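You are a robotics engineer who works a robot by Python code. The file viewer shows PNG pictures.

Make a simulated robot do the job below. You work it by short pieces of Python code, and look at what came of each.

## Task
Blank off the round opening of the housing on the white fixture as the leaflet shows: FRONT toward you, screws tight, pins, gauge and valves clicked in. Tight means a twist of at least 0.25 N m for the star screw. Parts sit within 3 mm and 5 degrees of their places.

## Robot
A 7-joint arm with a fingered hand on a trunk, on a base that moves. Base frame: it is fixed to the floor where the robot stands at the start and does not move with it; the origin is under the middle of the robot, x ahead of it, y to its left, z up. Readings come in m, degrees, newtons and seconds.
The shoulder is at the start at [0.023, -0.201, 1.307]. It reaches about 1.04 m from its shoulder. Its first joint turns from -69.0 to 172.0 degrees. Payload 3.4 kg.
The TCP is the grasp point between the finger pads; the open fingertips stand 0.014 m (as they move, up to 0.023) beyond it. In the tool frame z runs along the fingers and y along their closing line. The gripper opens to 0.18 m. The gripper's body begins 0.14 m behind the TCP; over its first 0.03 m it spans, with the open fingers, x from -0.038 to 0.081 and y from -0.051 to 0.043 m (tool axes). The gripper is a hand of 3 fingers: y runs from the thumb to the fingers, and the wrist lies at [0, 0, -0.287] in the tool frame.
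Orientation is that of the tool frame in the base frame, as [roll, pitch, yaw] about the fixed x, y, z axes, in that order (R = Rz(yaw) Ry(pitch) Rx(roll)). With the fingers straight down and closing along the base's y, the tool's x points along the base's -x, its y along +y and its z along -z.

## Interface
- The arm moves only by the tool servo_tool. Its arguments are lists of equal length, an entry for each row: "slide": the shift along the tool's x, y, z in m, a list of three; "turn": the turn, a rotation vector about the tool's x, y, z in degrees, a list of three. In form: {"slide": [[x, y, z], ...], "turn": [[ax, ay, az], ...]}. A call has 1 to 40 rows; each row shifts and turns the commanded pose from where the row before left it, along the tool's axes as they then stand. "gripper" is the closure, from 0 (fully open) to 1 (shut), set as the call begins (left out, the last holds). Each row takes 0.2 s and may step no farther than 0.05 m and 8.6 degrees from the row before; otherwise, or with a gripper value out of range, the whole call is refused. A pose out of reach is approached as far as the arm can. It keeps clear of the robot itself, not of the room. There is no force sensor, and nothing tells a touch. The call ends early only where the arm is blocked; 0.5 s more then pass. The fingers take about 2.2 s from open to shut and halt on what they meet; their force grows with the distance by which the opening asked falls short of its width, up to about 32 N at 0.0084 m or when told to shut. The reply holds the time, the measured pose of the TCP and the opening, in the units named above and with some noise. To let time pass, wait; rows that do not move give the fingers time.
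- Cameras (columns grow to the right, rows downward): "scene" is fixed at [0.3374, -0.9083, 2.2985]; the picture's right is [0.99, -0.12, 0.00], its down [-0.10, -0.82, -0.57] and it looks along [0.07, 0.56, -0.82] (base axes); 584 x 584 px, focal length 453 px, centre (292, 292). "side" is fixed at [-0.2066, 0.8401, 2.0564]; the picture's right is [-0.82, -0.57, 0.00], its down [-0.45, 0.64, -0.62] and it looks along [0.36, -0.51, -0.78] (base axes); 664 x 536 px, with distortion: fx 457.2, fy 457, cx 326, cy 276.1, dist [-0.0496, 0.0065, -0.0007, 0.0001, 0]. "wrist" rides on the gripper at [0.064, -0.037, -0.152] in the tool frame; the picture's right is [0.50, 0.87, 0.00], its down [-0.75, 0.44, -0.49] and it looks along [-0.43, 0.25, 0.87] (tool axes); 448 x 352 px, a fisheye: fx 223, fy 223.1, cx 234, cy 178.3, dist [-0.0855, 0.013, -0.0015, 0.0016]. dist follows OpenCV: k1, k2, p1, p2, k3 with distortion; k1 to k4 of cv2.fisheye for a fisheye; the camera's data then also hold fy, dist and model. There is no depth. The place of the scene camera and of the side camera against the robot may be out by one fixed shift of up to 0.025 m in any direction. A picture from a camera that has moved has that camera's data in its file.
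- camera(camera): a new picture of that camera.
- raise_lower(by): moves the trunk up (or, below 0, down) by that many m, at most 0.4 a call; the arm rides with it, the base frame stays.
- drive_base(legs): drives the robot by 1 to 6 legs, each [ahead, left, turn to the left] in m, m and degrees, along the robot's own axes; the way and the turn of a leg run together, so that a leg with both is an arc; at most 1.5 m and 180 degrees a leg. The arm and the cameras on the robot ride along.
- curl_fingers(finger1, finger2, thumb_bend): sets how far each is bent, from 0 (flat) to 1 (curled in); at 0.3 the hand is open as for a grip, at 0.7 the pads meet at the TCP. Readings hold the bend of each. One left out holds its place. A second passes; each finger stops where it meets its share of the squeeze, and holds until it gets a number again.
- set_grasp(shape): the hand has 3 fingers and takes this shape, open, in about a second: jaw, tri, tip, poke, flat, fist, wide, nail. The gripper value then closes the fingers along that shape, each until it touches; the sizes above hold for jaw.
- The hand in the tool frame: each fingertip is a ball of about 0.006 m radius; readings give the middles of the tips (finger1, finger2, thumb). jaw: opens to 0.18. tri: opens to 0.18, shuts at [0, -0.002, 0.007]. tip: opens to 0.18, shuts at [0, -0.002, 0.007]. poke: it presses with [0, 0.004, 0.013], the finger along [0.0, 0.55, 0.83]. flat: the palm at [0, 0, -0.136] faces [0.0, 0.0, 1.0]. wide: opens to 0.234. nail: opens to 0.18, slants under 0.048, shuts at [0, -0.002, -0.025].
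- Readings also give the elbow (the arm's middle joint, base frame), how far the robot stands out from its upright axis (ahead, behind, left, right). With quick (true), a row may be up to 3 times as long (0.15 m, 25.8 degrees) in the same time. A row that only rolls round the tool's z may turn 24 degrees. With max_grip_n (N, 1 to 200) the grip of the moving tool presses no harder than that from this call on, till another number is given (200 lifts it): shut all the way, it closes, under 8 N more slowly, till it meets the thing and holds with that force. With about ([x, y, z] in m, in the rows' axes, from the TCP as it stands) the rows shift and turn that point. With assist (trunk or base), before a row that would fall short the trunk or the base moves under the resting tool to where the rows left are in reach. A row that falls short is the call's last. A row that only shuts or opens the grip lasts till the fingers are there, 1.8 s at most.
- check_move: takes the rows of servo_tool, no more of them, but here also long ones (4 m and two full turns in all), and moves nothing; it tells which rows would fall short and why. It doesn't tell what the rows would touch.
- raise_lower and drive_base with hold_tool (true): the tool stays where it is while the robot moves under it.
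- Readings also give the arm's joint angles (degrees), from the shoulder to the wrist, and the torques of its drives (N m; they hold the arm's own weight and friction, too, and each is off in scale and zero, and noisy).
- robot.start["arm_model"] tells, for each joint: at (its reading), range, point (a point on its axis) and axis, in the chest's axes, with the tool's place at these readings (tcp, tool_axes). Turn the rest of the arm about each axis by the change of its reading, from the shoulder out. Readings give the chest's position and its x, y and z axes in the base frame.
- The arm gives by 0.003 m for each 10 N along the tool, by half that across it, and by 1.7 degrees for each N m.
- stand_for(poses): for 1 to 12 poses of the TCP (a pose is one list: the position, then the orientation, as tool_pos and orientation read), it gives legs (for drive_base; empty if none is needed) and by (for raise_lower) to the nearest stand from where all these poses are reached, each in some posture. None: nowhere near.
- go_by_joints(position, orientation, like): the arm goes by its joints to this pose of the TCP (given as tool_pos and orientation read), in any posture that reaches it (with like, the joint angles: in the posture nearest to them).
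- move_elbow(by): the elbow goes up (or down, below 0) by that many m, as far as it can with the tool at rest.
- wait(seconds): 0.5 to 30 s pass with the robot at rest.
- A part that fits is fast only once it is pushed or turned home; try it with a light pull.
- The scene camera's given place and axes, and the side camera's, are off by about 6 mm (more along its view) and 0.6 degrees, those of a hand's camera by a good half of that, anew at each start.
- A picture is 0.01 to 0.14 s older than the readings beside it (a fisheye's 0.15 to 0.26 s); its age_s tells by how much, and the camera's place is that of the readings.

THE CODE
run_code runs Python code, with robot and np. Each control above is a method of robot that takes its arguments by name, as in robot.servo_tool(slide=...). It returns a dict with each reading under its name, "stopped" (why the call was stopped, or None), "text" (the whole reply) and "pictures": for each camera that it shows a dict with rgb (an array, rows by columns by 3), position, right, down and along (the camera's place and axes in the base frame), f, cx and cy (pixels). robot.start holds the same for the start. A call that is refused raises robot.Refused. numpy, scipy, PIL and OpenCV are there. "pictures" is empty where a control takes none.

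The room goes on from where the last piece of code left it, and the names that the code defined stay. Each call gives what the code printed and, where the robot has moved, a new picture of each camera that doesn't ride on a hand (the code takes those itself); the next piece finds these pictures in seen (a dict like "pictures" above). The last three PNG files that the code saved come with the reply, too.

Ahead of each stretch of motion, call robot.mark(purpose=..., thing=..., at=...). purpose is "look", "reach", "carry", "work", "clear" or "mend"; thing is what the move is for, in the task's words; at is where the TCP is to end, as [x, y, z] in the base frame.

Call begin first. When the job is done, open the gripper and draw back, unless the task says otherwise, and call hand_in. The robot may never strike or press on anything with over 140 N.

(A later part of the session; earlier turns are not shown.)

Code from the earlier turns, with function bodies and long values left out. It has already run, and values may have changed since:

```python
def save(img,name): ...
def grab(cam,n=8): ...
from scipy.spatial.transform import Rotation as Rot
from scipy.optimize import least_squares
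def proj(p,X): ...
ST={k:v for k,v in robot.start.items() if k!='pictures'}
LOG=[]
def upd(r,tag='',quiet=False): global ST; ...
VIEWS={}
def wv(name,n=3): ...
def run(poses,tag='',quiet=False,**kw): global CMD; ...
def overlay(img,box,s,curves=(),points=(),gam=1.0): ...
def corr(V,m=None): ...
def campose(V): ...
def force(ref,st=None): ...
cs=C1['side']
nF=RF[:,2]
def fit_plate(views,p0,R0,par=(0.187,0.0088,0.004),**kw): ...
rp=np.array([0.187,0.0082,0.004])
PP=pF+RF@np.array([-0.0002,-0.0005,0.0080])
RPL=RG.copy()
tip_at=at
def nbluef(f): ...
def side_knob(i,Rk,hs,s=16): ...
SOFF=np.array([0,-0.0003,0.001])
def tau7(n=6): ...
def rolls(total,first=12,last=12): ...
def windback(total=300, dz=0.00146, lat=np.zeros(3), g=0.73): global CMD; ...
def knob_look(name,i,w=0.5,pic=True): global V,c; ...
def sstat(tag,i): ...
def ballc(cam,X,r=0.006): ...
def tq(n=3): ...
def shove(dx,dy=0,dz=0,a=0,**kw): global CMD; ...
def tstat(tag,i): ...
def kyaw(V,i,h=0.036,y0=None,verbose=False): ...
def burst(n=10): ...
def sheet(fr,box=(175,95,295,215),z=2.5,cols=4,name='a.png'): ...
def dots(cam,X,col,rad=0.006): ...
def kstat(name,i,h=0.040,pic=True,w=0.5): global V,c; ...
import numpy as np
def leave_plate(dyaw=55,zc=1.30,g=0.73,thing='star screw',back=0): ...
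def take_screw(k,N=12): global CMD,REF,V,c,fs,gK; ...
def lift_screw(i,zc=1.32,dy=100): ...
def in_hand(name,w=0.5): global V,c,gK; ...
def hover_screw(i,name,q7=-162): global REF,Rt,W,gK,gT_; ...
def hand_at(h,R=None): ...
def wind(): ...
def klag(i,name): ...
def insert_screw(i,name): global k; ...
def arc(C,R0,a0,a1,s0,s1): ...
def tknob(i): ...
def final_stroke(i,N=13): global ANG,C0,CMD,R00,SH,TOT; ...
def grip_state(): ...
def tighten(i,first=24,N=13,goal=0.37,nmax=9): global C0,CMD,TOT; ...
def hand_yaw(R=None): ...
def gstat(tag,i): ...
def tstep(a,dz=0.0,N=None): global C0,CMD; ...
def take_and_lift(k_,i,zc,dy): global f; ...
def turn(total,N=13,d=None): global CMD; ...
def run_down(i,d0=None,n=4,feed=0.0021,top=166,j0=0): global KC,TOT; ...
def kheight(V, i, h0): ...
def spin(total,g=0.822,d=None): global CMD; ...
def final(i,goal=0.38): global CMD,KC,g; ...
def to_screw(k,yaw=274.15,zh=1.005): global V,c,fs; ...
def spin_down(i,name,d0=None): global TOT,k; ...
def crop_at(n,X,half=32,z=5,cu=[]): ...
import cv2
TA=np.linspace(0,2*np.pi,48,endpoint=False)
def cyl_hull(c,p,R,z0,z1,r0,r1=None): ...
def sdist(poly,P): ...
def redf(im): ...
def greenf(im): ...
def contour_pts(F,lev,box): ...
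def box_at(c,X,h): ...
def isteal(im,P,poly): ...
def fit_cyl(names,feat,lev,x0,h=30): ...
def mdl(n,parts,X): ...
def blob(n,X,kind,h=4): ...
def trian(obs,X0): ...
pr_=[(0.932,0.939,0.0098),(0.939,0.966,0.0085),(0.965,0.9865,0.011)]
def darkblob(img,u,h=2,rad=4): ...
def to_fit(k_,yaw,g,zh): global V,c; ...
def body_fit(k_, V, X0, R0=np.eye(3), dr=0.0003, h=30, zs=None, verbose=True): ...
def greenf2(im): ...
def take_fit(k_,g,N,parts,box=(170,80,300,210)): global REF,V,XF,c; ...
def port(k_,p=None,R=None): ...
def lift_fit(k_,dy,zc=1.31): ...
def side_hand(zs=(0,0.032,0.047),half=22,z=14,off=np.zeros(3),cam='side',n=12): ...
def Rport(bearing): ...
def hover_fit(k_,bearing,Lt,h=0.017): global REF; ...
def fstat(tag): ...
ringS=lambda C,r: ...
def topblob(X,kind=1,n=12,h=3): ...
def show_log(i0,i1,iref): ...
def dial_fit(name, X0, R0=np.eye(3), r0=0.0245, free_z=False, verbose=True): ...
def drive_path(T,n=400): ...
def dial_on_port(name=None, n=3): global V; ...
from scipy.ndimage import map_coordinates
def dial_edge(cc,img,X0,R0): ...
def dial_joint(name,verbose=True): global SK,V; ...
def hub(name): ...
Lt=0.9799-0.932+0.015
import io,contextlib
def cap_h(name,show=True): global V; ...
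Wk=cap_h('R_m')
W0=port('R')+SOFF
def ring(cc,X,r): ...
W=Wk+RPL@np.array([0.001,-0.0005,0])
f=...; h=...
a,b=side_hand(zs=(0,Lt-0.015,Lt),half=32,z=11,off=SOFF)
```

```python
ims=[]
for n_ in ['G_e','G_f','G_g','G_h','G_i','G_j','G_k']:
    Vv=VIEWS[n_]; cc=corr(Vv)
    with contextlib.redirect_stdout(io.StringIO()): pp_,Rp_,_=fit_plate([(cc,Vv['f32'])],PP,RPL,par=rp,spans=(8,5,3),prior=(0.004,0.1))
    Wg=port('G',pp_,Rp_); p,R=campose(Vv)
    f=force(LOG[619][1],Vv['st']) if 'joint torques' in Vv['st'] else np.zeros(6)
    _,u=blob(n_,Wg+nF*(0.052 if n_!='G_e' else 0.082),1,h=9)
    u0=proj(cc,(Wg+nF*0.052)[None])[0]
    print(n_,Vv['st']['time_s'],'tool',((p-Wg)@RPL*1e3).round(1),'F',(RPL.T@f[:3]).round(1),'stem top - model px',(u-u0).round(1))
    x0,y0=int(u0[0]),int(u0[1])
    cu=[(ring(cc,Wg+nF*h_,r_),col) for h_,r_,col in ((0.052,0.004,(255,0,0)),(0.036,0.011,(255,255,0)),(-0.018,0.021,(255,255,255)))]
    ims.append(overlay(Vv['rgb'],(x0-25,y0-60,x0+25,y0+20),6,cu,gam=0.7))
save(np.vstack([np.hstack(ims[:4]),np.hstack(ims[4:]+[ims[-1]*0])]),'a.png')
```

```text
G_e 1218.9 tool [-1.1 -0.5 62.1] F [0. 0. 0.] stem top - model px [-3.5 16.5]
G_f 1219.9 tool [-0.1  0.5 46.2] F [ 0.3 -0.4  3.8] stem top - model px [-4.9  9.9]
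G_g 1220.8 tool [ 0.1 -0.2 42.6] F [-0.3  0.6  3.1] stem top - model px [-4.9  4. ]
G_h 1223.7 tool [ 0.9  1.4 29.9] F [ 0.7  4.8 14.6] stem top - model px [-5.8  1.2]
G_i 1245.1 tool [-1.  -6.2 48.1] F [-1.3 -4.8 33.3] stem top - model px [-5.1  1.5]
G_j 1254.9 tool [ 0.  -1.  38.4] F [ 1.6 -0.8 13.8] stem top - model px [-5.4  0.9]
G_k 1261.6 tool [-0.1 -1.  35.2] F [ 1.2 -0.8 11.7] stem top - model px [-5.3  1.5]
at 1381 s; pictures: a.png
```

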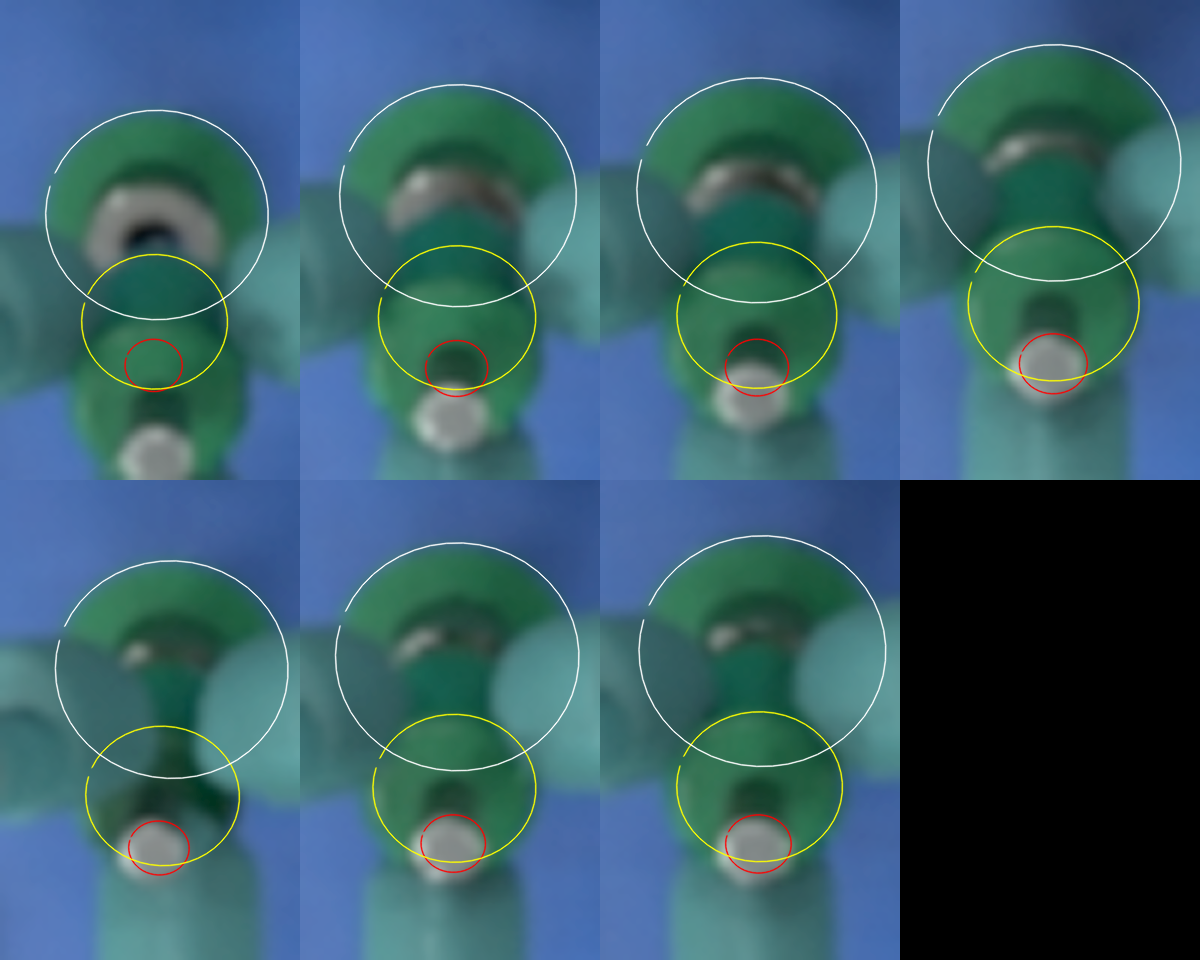

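```python
W=W+RPL@np.array([0.0004,-0.0013,0])
robot.mark(purpose='mend',thing='red valve',at=list(map(float,tip_at(0.058-Lt)[0])))
h=0.036
run([tip_at(h-Lt)]*4,'close',quiet=True,gripper=0.935,max_grip_n=12); f=fstat('close'); cap_h('R_u',show=False)
for i in range(4):
    h+=0.005; run([tip_at(h-Lt)],'pull',quiet=True); f=fstat('pull')
    if f[2]<-14: break
cap_h('R_v')
```

```text
close F [ 0.1 -0.1  0.2] M [-0.01 -0.05 -0.06] tip meas [ -2.3  -0.1 -27.4] cmd -26.9 w 0.0203 q7 48.1 tau7 0.19
     r [12.4 12.9 13.4] z [5.5 6.2 6.7] t 1382.6
tool [-0.4  0.3 35.8]
pull F [-0.8 -0.6 -7.2] M [-0.01 -0.02  0.  ] tip meas [ -0.3   1.4 -25.8] cmd -21.9 w 0.0202 q7 48.2 tau7 0.25
     r [12.4 12.9 13.4] z [5.5 5.8 6.7] t 1383.3
pull F [-0.4 -0.2  0.9] M [-0.02 -0.05 -0.09] tip meas [ -1.4   2.  -16.5] cmd -16.9 w 0.0176 q7 48.2 tau7 0.16
     r [ 8.8  9.6 11.2] z [5.3 4.6 5.6] t 1384.3
pull F [-0.   0.4 -0.4] M [ 0.01 -0.04  0.01] tip meas [ -1.9   2.3 -11.8] cmd -11.9 w 0.0162 q7 48.3 tau7 0.26
     r [ 8.8 10.1 10.5] z [5.3 5.3 4.5] t 1385.0
pull F [-0.   0.4 -0.3] M [-0.02 -0.06 -0.09] tip meas [-1.7  1.6 -7.5] cmd -6.9 w 0.0162 q7 48.3 tau7 0.16
     r [ 8.8 10.1 10.5] z [5.3 5.3 4.5] t 1385.7
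tool [-0.5  1.1 54.2]
at 1386 s; pictures: scene, side, a.png
```

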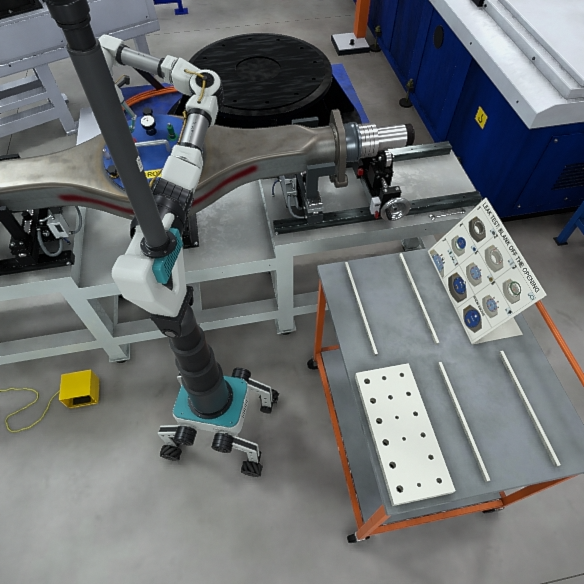

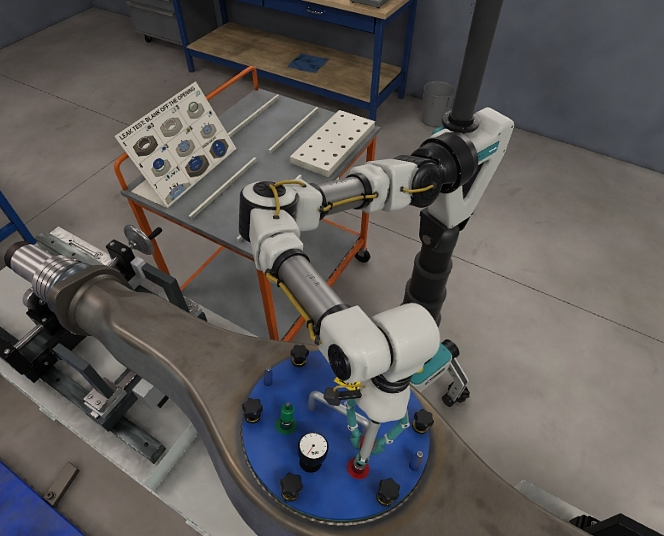

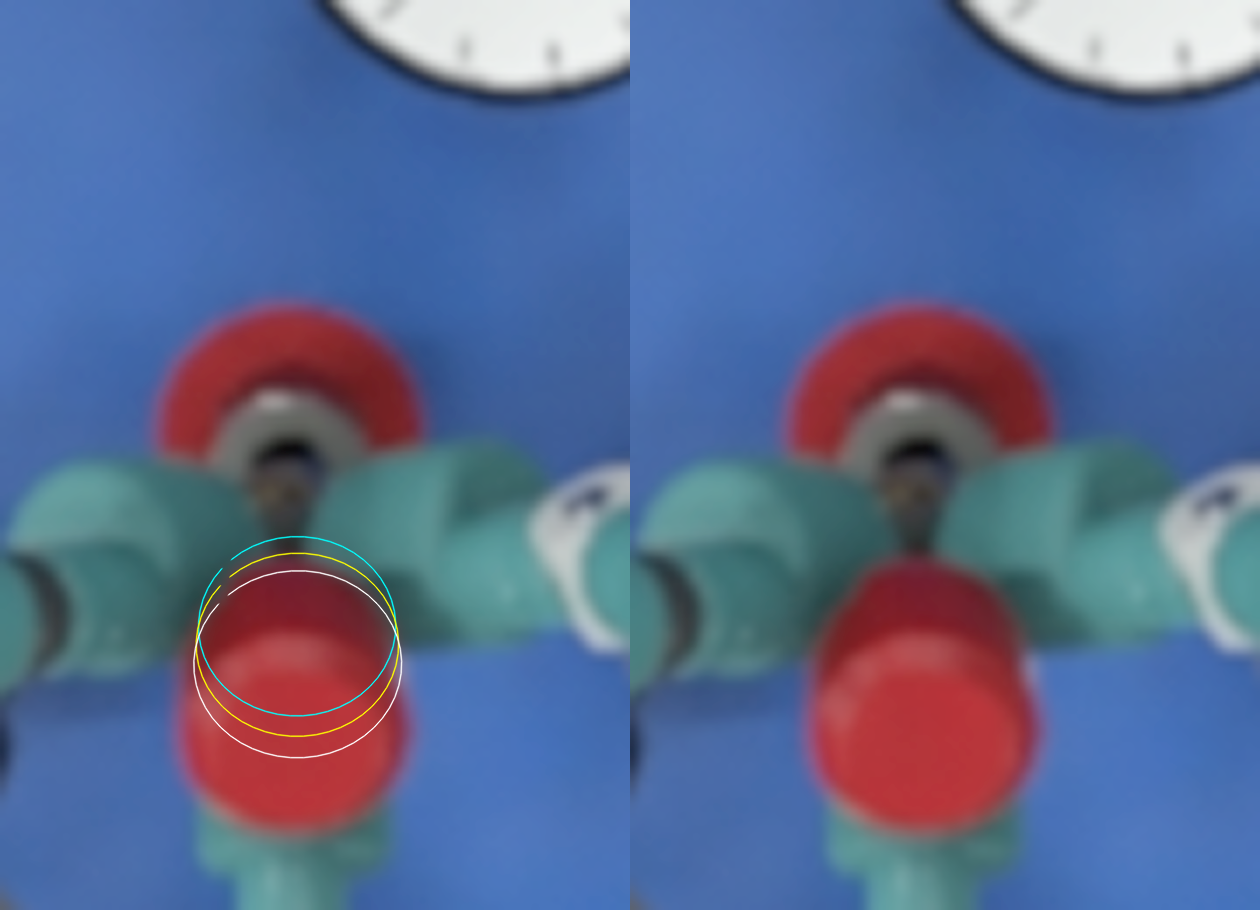

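```python
SR=grab('side',24); dz=0.025
cu=[(ring(cs,W0+nF*h_,r_),col) for h_,r_,col in ((0.0545+dz,0.0115,(0,255,255)),(0.033+dz,0.0115,(0,255,255)),(dz,0.0105,(255,255,0)),(dz-0.013,0.005,(255,0,0)),(0,0.0115,(255,255,255)),(-0.018,0.021,(255,255,255)))]
b=(340,430,384,482)
save(np.hstack([overlay(SR['rgb'],b,15,cu,gam=0.7),overlay(SR['rgb'],b,15,[],gam=0.7)]),'b.png')
Wk=cap_h('R_w',show=False); V=wv('R_w',10); cc=corr(V)
cu=[(ring(cc,Wk+nF*h_,r_),col) for h_,r_,col in ((0.0545+dz,0.0115,(0,255,255)),(0.033+dz,0.0115,(0,255,255)),(dz,0.0105,(255,255,0)),(dz-0.013,0.005,(255,0,0)),(0,0.005,(255,255,255)),(0,0.0115,(255,255,255)),(-0.018,0.021,(255,255,255)))]
b=(206,110,258,194)
save(np.hstack([overlay(V['rgb'],b,11,cu,gam=0.6),overlay(V['rgb'],b,11,[],gam=0.6)]),'a.png')
```

```text
tool [-0.5  1.1 54.2]
at 1386 s; pictures: b.png, a.png
```

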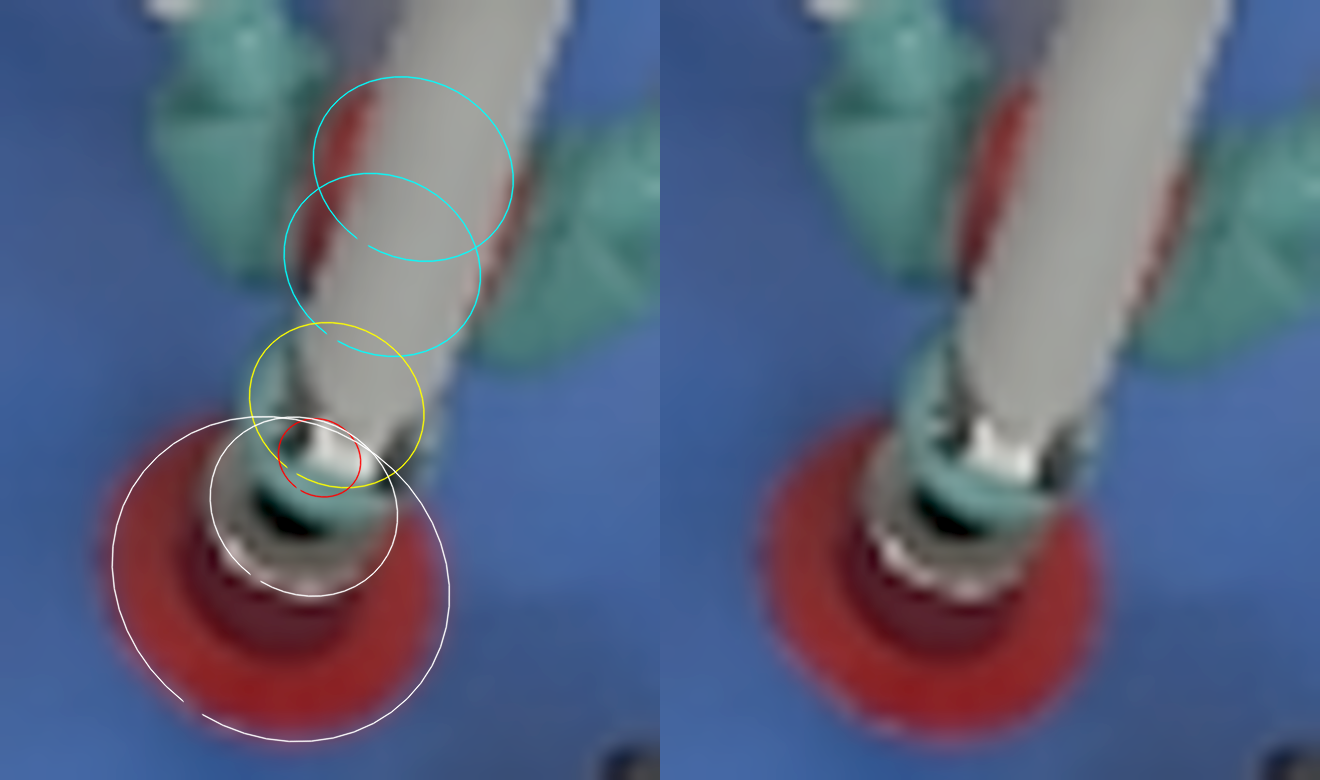

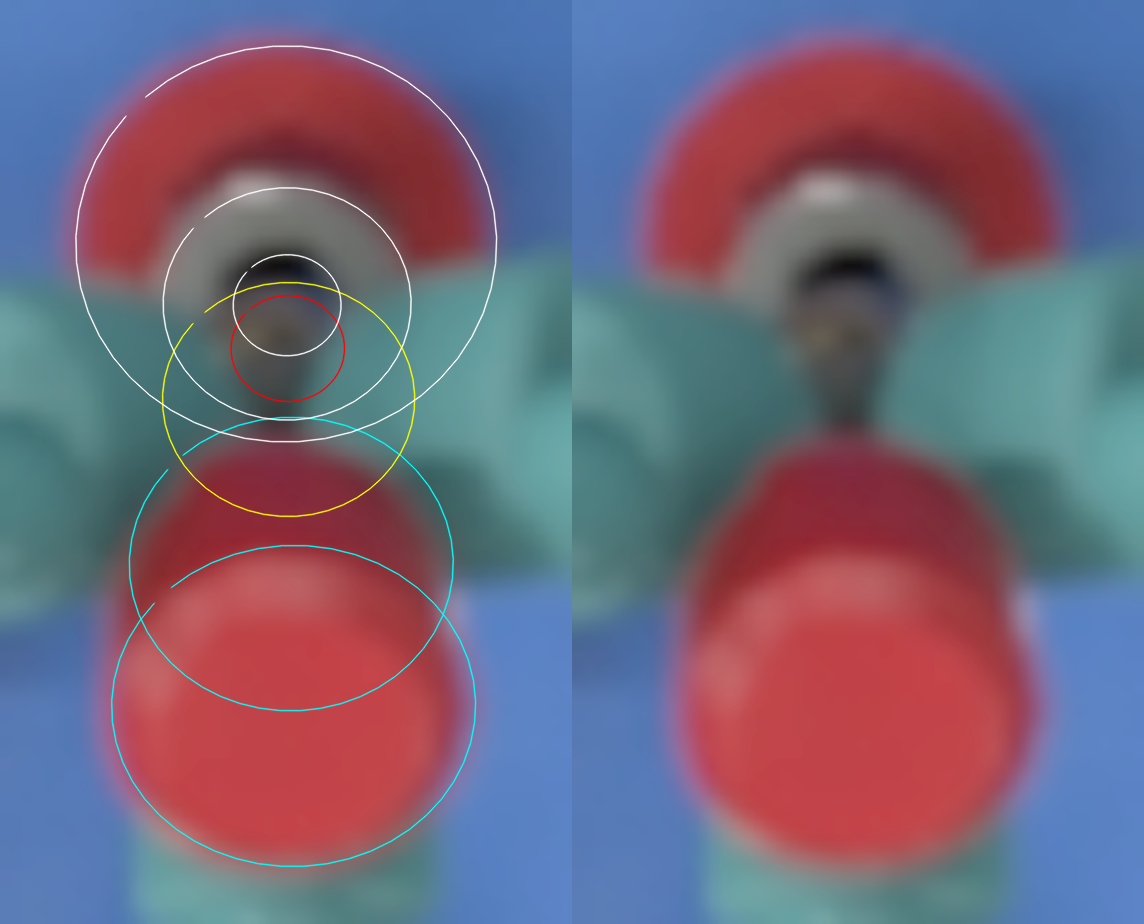

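```python
W=W+RPL@np.array([0.0020,-0.0024,0])
robot.mark(purpose='carry',thing='red valve',at=list(map(float,tip_at(0.034-Lt)[0])))
run([tip_at(h_-Lt) for h_ in (0.053,0.050,0.047,0.044)],'in',quiet=True); f=fstat('in')
def red_views(name,dz,b1=(340,430,384,482),b2=(206,108,258,196)):
    global V,Wk
    SR=grab('side',20); rg=((0.0545+dz,0.0118,(0,255,255)),(0.033+dz,0.0118,(0,255,255)),(0.007+dz,0.011,(255,255,0)),(0,0.012,(255,255,255)),(-0.018,0.0215,(255,255,255)))
    cu=[(ring(cs,W0+nF*h_,r_)+[-0.4,0],col) for h_,r_,col in rg]
    save(np.hstack([overlay(SR['rgb'],b1,13,cu,gam=0.7),overlay(SR['rgb'],b1,13,[],gam=0.7)]),'b.png')
    Wk=cap_h(name,show=False); cc=corr(V); cu=[(ring(cc,Wk+nF*h_,r_),col) for h_,r_,col in rg]
    save(np.hstack([overlay(V['rgb'],b2,9,cu,gam=0.6),overlay(V['rgb'],b2,9,[],gam=0.6)]),'a.png')
red_views('R_x',0.010)
```

```text
in F [0.6 0.2 5.4] M [-0.02 -0.05 -0.09] tip meas [ -0.1   1.6 -17.2] cmd -18.9 w 0.0158 q7 47.6 tau7 0.16
     r [ 8.8 11.3 10.5] z [6.2 6.4 4.5] t 1387.0
tool [ 1.7 -2.6 46.2]
at 1389 s; pictures: scene, side, b.png, a.png
```

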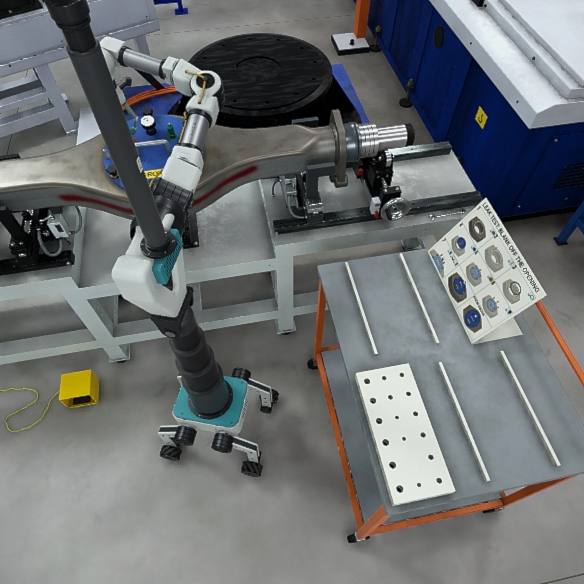

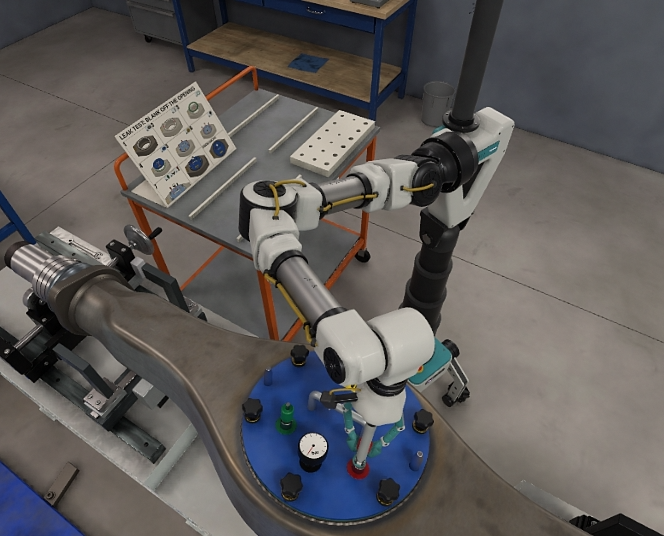

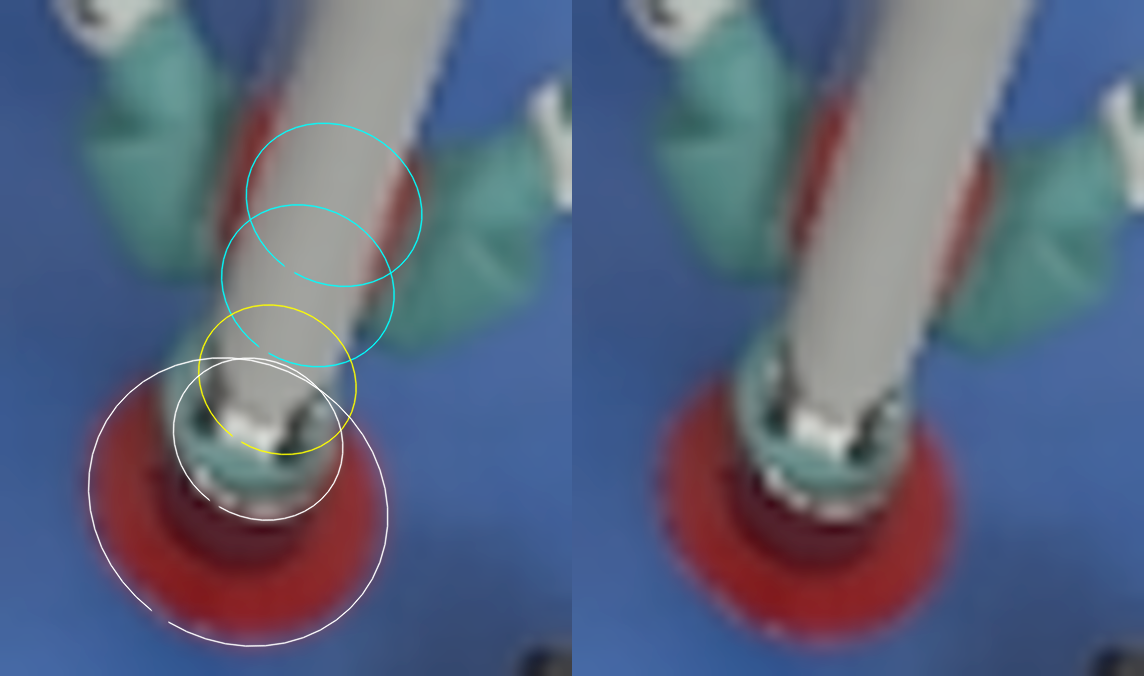

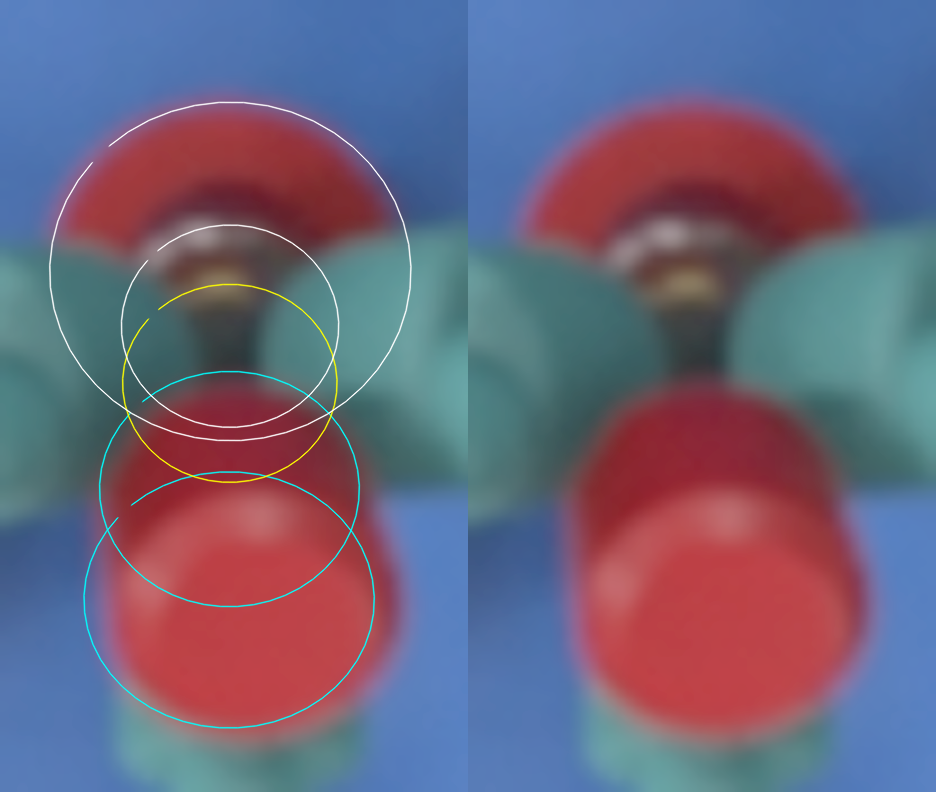

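```python
W=W+RPL@np.array([-0.0007,-0.0007,0])
run([tip_at(h_-Lt) for h_ in (0.0435,0.042,0.040)],'in',quiet=True); f=fstat('in')
red_views('R_y',0.008)
```

```text
in F [ 1.9 -0.1  9.7] M [-0.   -0.03 -0.05] tip meas [ -0.7   0.8 -18. ] cmd -22.9 w 0.0153 q7 47.7 tau7 0.2
     r [ 9.3 12.   8.8] z [4.9 7.  4.1] t 1393.5
tool [ 0.3 -3.3 43.6]
at 1396 s; pictures: scene, side, b.png, a.png
```

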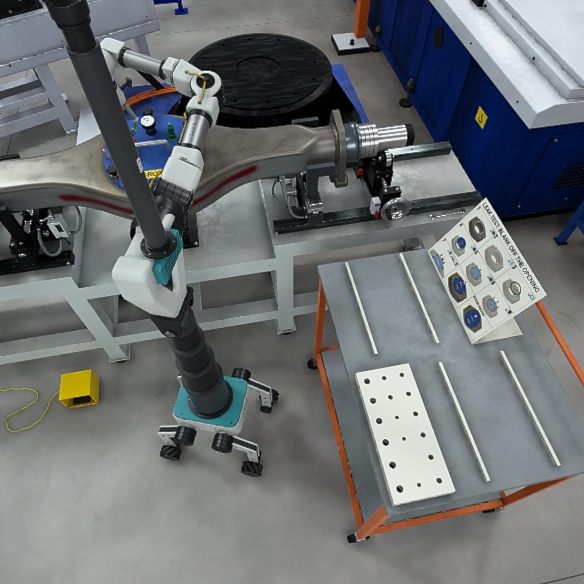

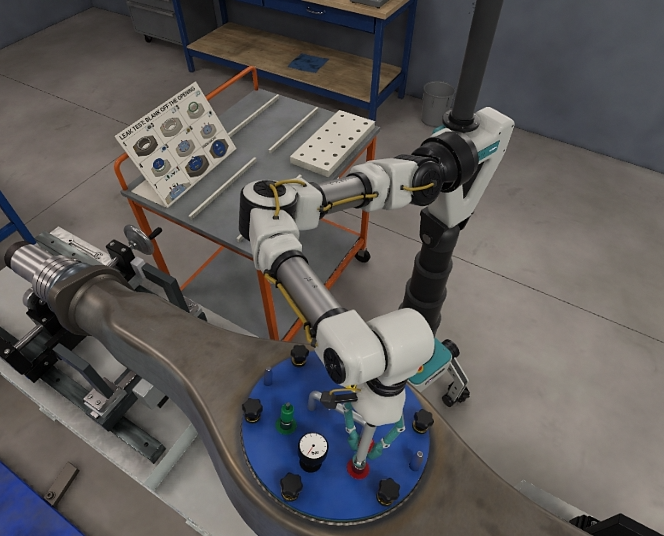

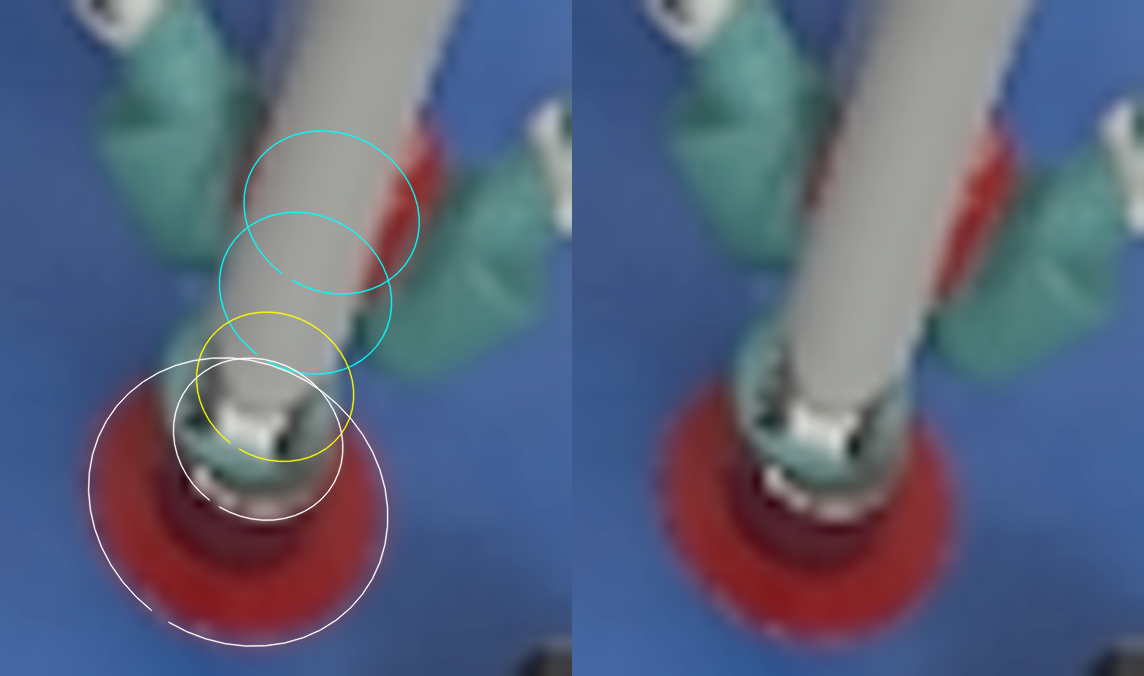

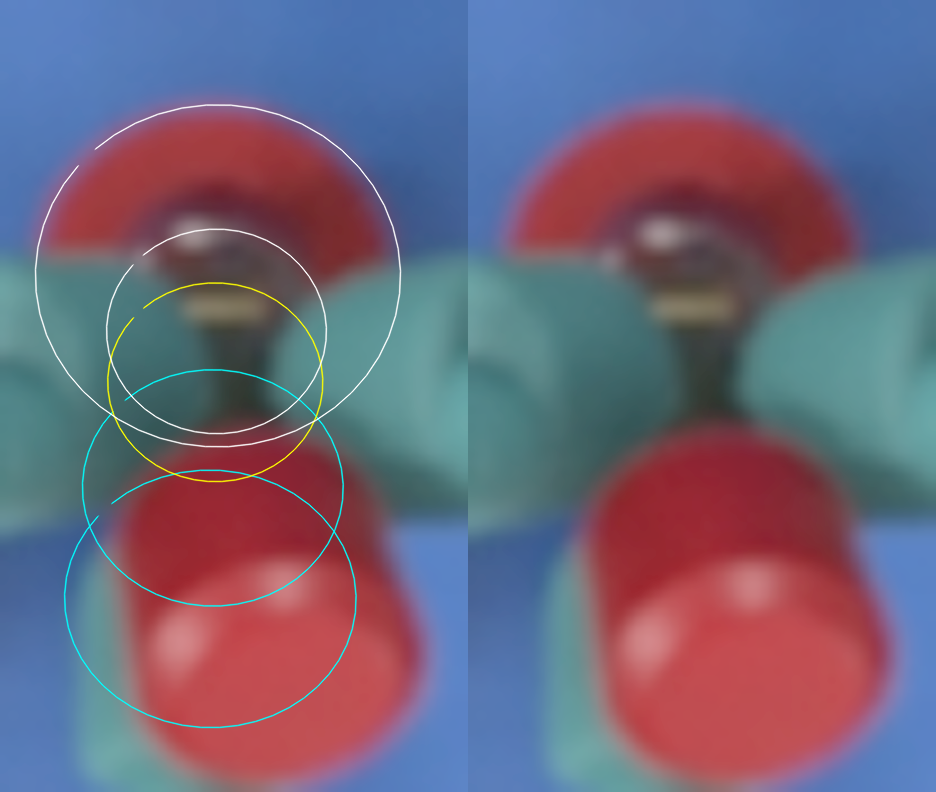

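```python
robot.mark(purpose='mend',thing='red valve',at=list(map(float,tip_at(0.046-Lt)[0])))
run([tip_at(h_-Lt) for h_ in (0.043,0.046)],'ease',quiet=True); f=fstat('ease'); upd(robot.wait(seconds=0.5),'wait',True); fstat('rest')
red_views('R_z',0.013)
XRt=np.array([0.7109,-0.4787])
ims=[]
for n_ in ('G_a','G_b','K_a','R_a'):
    cc=corr(VIEWS[n_]); u=proj(cc,np.array([[*XRt,0.96]]))[0].astype(int); print(n_,u)
    if 30<u[0]<418 and 30<u[1]<322: ims.append(overlay(VIEWS[n_]['rgb'],(u[0]-30,u[1]-30,u[0]+30,u[1]+30),8,mdl(n_,pr_,XRt),gam=0.8))
save(np.hstack(ims),'c.png')
```

```text
ease F [-0.4  0.7  3.6] M [-0.   -0.04 -0.05] tip meas [ -1.6   1.3 -17.2] cmd -16.9 w 0.0143 q7 47.6 tau7 0.2
     r [ 8.8 13.4  7.4] z [6.2 7.  3.4] t 1396.3
rest F [-1.4  0.2  0. ] M [ 0.01 -0.01 -0.03] tip meas [ -2.    1.6 -18.3] cmd -16.9 w 0.0111 q7 47.6 tau7 0.22
     r [ 6.8 15.2  4.9] z [6.8 8.2 4.5] t 1396.8
tool [ 0.6 -2.6 44.9]
G_a [285 172]
G_b [294 191]
K_a [373 178]
R_a [230 138]
at 1397 s; pictures: scene, side, b.png, a.png, c.png
```

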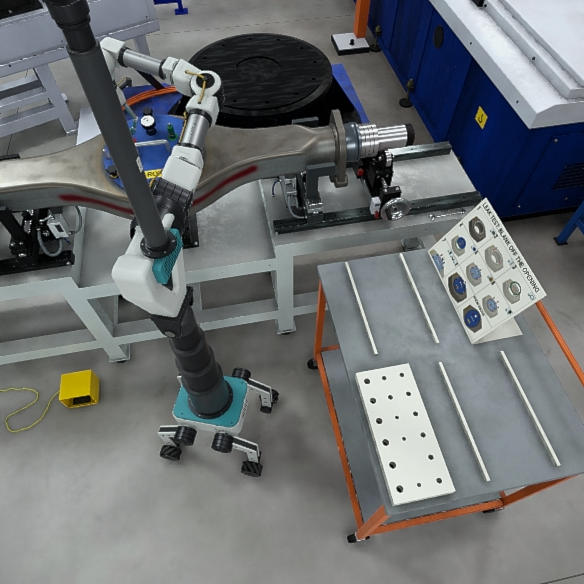

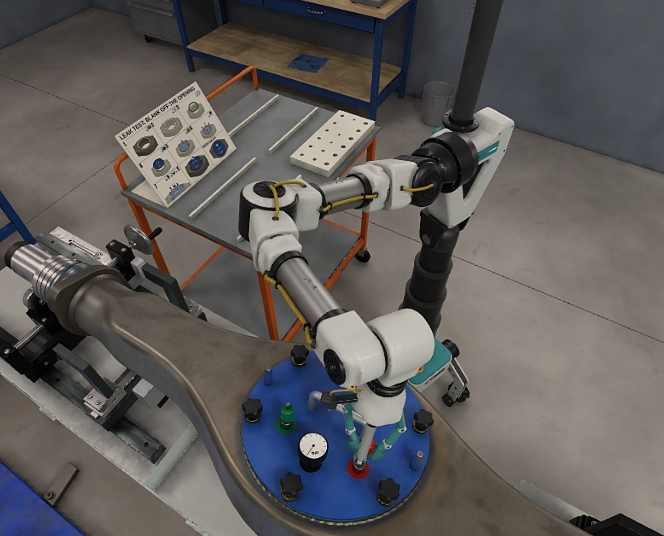

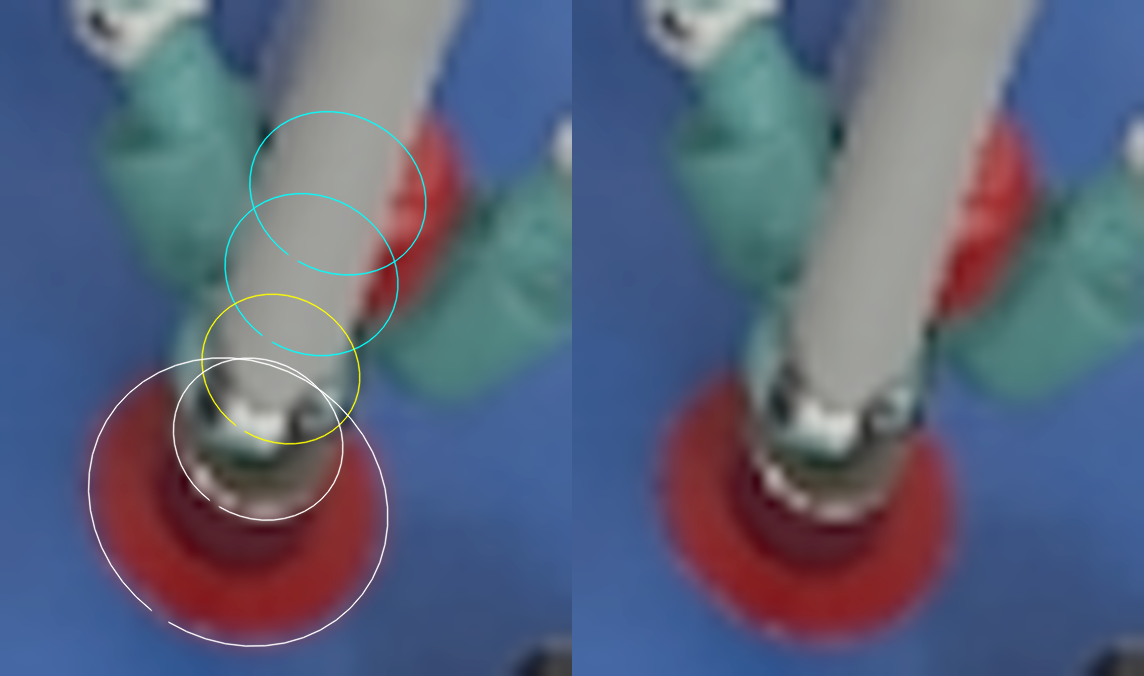

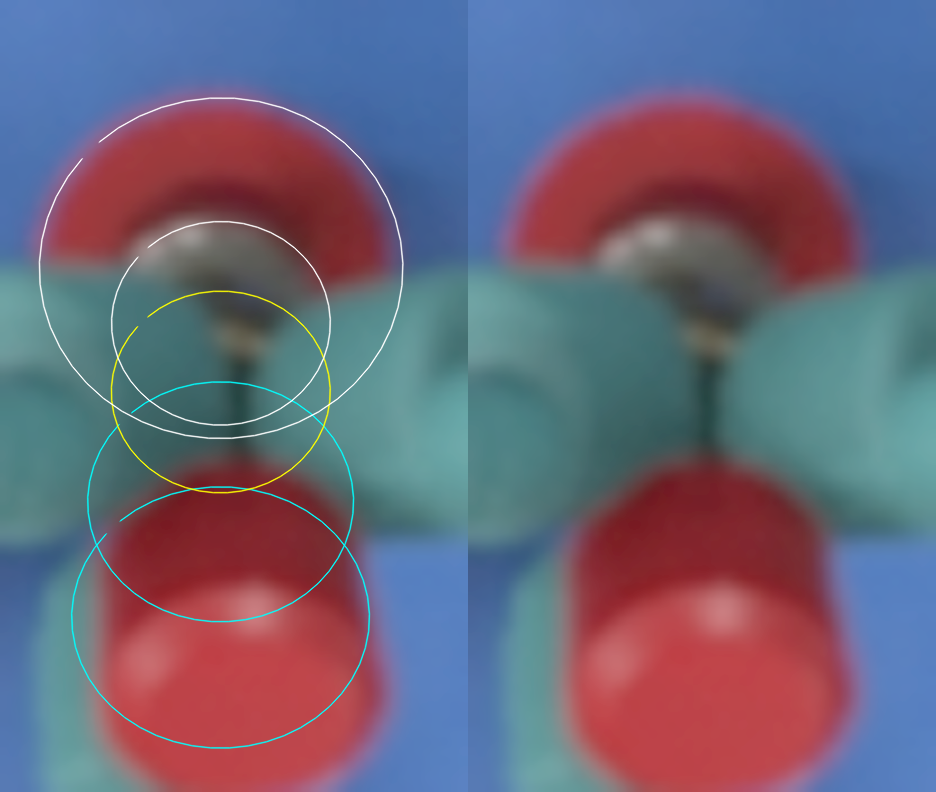

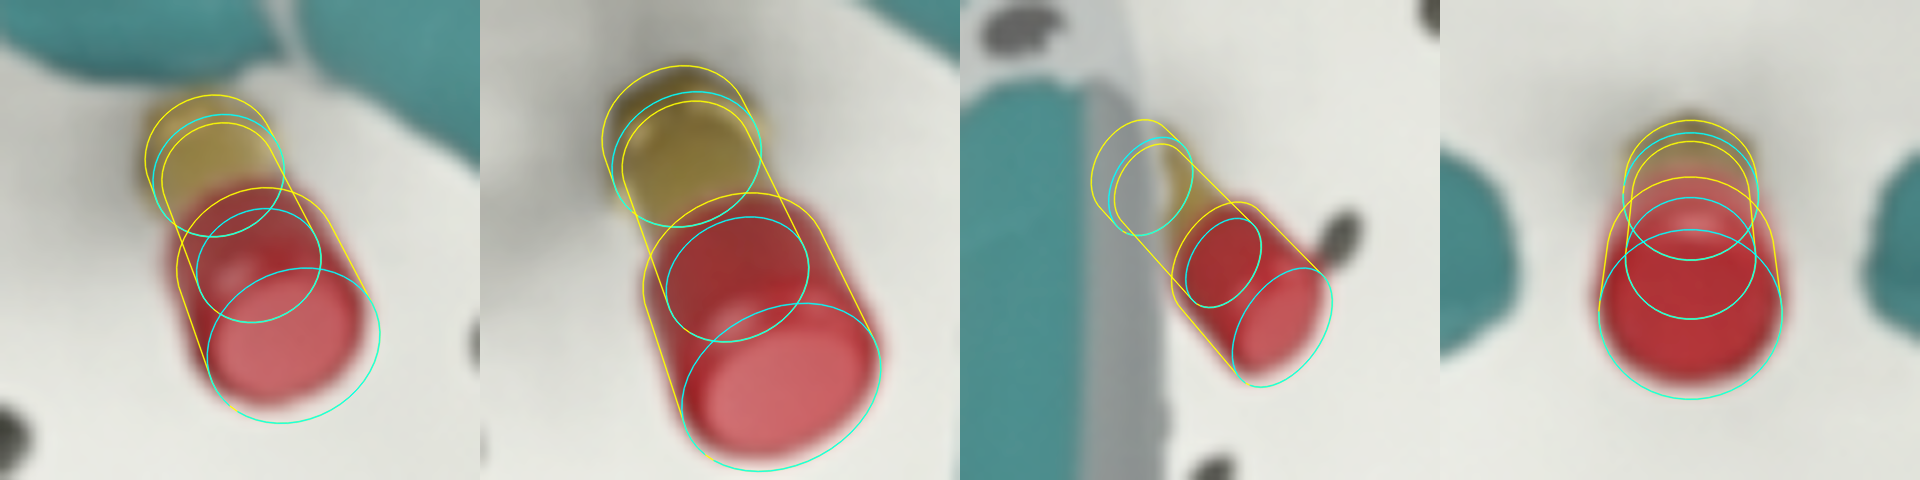

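```python
def cap_hull(cc,X,Rv,dm):
    z0,z1,r,ch=dm; T2=np.linspace(0,2*np.pi,72,endpoint=False)
    rg=lambda z,r_:X+np.c_[r_*np.cos(T2),r_*np.sin(T2),z+0*T2]@Rv.T
    uv=proj(cc,np.vstack([rg(z0,r),rg(z1-ch,r),rg(z1,r-ch)])); hI=cv2.convexHull(uv.astype(np.float32),returnPoints=False)[:,0]; return uv[hI]
def cap_edges(img,poly,span=3.0,n=70,minc=35):
    F=cv2.GaussianBlur(img[...,0]-img[...,1],(0,0),0.5); P=np.vstack([poly,poly[:1]]); s=np.r_[0,np.cumsum(np.linalg.norm(np.diff(P,axis=0),axis=1))]
    t=np.linspace(0,s[-1],n,endpoint=False); Q=np.c_[np.interp(t,s,P[:,0]),np.interp(t,s,P[:,1])]; Tn=np.roll(Q,-1,0)-np.roll(Q,1,0); N=np.c_[Tn[:,1],-Tn[:,0]]; N/=np.linalg.norm(N,axis=1)[:,None]
    N*=np.sign(((Q-Q.mean(0))*N).sum(1))[:,None]; d=np.arange(-span-2,span+2.01,0.1); out=[]
    for q,nn in zip(Q,N):
        u=q+d[:,None]*nn; pr=map_coordinates(F,[u[:,1],u[:,0]],order=3); g=np.gradient(pr); j=20+g[20:-20].argmin()
        if 21<j<len(d)-22 and pr[j-20]-pr[j+20]>minc and pr[j-20]>25 and pr[j+20]<25: out.append(u[j])
    return np.array(out).reshape(-1,2)
names=['G_a','G_b','K_a','R_a','R_b']; dm=np.array([0.0325,0.0535,0.0113,0.0015]); XY=np.tile(XRt,(len(names),1)); CCs=[corr(VIEWS[n_]) for n_ in names]
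for it in range(3):
    Ps=[cap_edges(VIEWS[n_]['f32'],cap_hull(cc,np.r_[xy,0.932],np.eye(3),dm)) for n_,cc,xy in zip(names,CCs,XY)]
    def res(x):
        return np.concatenate([sdist(cap_hull(cc,np.r_[x[4+2*i:6+2*i],0.932],np.eye(3),x[:4]),P)/0.3 for i,(cc,P) in enumerate(zip(CCs,Ps))]+[(x[4:].reshape(-1,2)-x[4:].reshape(-1,2).mean(0)).ravel()/0.0003])
    s=least_squares(res,np.r_[dm,XY.ravel()],loss='soft_l1',x_scale=0.001); dm=s.x[:4]; XY=s.x[4:].reshape(-1,2)
print((dm*1e3).round(2),[len(P) for P in Ps],np.median(np.abs(s.fun))*0.3,XY.round(4))
def valve_pose(x):
    # x: shoulder centre (plate frame, from the port's top), lean toward plate x and y (rad)
    return x[:3],Rot.from_rotvec([-x[4],x[3],0]).as_matrix()
def red_fit(name,x0,side=None,fix=None,show=None,SW=np.array([-0.3,0.0])):
    Vv=VIEWS[name]; cc=corr(Vv)
    with contextlib.redirect_stdout(io.StringIO()): pp_,Rp_,_=fit_plate([(cc,Vv['f32'])],PP,RPL,par=rp,spans=(8,5,3),prior=(0.004,0.1))
    Wk_=port('R',pp_,Rp_); x=np.array(x0,float)
    hw=lambda x:cap_hull(cc,Wk_+RPL@x[:3],RPL@valve_pose(x)[1],dm); hs=lambda x:cap_hull(cs,W0+RPL@x[:3],RPL@valve_pose(x)[1],dm)+SW
    for it in range(4):
        P1=cap_edges(Vv['f32'],hw(x),span=4 if it<2 else 2); P2=cap_edges(side['f32'],hs(x),span=2,n=40) if side is not None else np.zeros((0,2))
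        def res(x):
            r=[sdist(hw(x),P1)/0.3,x[3:]/0.3,(x[:3]-x0[:3])/0.02]
            if len(P2): r.append(sdist(hs(x),P2)/0.4)
            if fix is not None: r.append([(x[2]-fix)/0.0003])
            return np.concatenate(r)
        s=least_squares(res,x,loss='soft_l1',x_scale=[0.001]*3+[0.02]*2); x=s.x
    sd=np.sqrt(np.diag(np.linalg.inv(s.jac.T@s.jac))); Rv=valve_pose(x)[1]
    print(name,'shoulder',(x[:3]*1e3).round(1),'lean',np.degrees(x[3:]).round(1),'tip',((x[:3]-Rv[:,2]*0.013)*1e3).round(1),'cap mid',((x[:3]+Rv[:,2]*0.043)*1e3).round(1),'sd',(sd[:3]*1e3).round(1),np.degrees(sd[3:]).round(1),'n',len(P1),len(P2),'med',round(float(np.median(np.abs(s.fun))*0.3),2),'tool',((campose(Vv)[0]-Wk_)@RPL*1e3).round(1))
    if show:
        cl=lambda h_:np.vstack([h_,h_[:1]]); rg=lambda c_,O,z,r_:proj(c_,O+RPL@x[:3]+np.c_[r_*np.cos(TA),r_*np.sin(TA),z+0*TA]@(RPL@Rv).T)
        cu=[(cl(hw(x)),(0,255,255)),(rg(cc,Wk_,0.007,0.0105),(255,255,0)),(rg(cc,Wk_,-0.013,0.0045),(255,0,0)),(ring(cc,Wk_,0.005),(255,255,255))]
        a=overlay(Vv['rgb'],(204,108,264,208),8,cu,gam=0.6); b=overlay(Vv['rgb'],(204,108,264,208),8,[],gam=0.6); L=[a,b]
        if side is not None: L.append(overlay(side['rgb'],(342,430,384,480),16,[(cl(hs(x)),(0,255,255))],gam=0.7))
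        save(np.hstack(L),show)
    return x
for n_,z_ in (('R_j',0.004),('R_m',0),('R_r',0),('R_s',0.003),('R_t',0.003),('R_w',0.022)): red_fit(n_,np.array([0,0,z_,0,0.]))
V=wv('R_z',10); SR=grab('side',24)
xz=red_fit('R_z',np.array([-0.005,0.002,0.013,-0.03,0.03]),side=SR,show='a.png')
```

```text
[33.7  52.73 10.85 -0.18] [63, 63, 64, 69, 70] 0.10330844810181855 [[ 0.7105 -0.4809]
 [ 0.7105 -0.4787]
 [ 0.7102 -0.4797]
 [ 0.711  -0.4802]
 [ 0.7114 -0.4788]]
R_j shoulder [ 3.  -1.  19.7] lean [ 2.9 -2.8] tip [ 2.3 -0.3  6.7] cap mid [ 5.2 -3.  62.6] sd [0.5 0.5 0.9] [0.7 0.8] n 55 0 med 0.09 tool [-0.1  0.1 76.3]
R_m shoulder [ 1.7 -5.  13.6] lean [ 3.5 -0.3] tip [ 0.9 -4.9  0.7] cap mid [ 4.3 -5.3 56.6] sd [0.9 1.1 1.2] [1.1 1.5] n 45 0 med 0.1 tool [ 1.7  1.1 84.4]
R_r shoulder [ 1.6 -1.7 13.2] lean [ 3.7 -4.4] tip [ 0.8 -0.7  0.3] cap mid [ 4.4 -5.1 56. ] sd [0.4 0.4 0.6] [0.6 0.7] n 62 0 med 0.1 tool [-0.7 -0.2 38.9]
R_s shoulder [ 0.7 -0.6 13.6] lean [ 3.3 -3.7] tip [-0.1  0.3  0.7] cap mid [ 3.1 -3.4 56.4] sd [0.3 0.4 0.7] [0.6 0.7] n 70 0 med 0.11 tool [-1.3  1.9 40.3]
R_t shoulder [ 1.5 -0.2 14.2] lean [ 3.  -3.2] tip [0.9 0.5 1.2] cap mid [ 3.8 -2.6 57.1] sd [0.4 0.4 0.6] [0.7 0.7] n 64 0 med 0.11 tool [-0.4  1.5 38.9]
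R_w shoulder [ 0.3  1.5 33.3] lean [ 2.9 -4.4] tip [-0.4  2.5 20.3] cap mid [ 2.5 -1.8 76.1] sd [0.4 0.3 0.6] [0.7 0.6] n 70 0 med 0.12 tool [-0.5  1.1 54.2]
R_z shoulder [ 2.  -1.  19.4] lean [-7.4  4. ] tip [ 3.6 -1.9  6.6] cap mid [-3.6  2.  62. ] sd [0.9 0.7 0.4] [1.3 1.1] n 70 16 med 0.29 tool [ 0.6 -2.6 44.9]
at 1397 s; pictures: a.png
```

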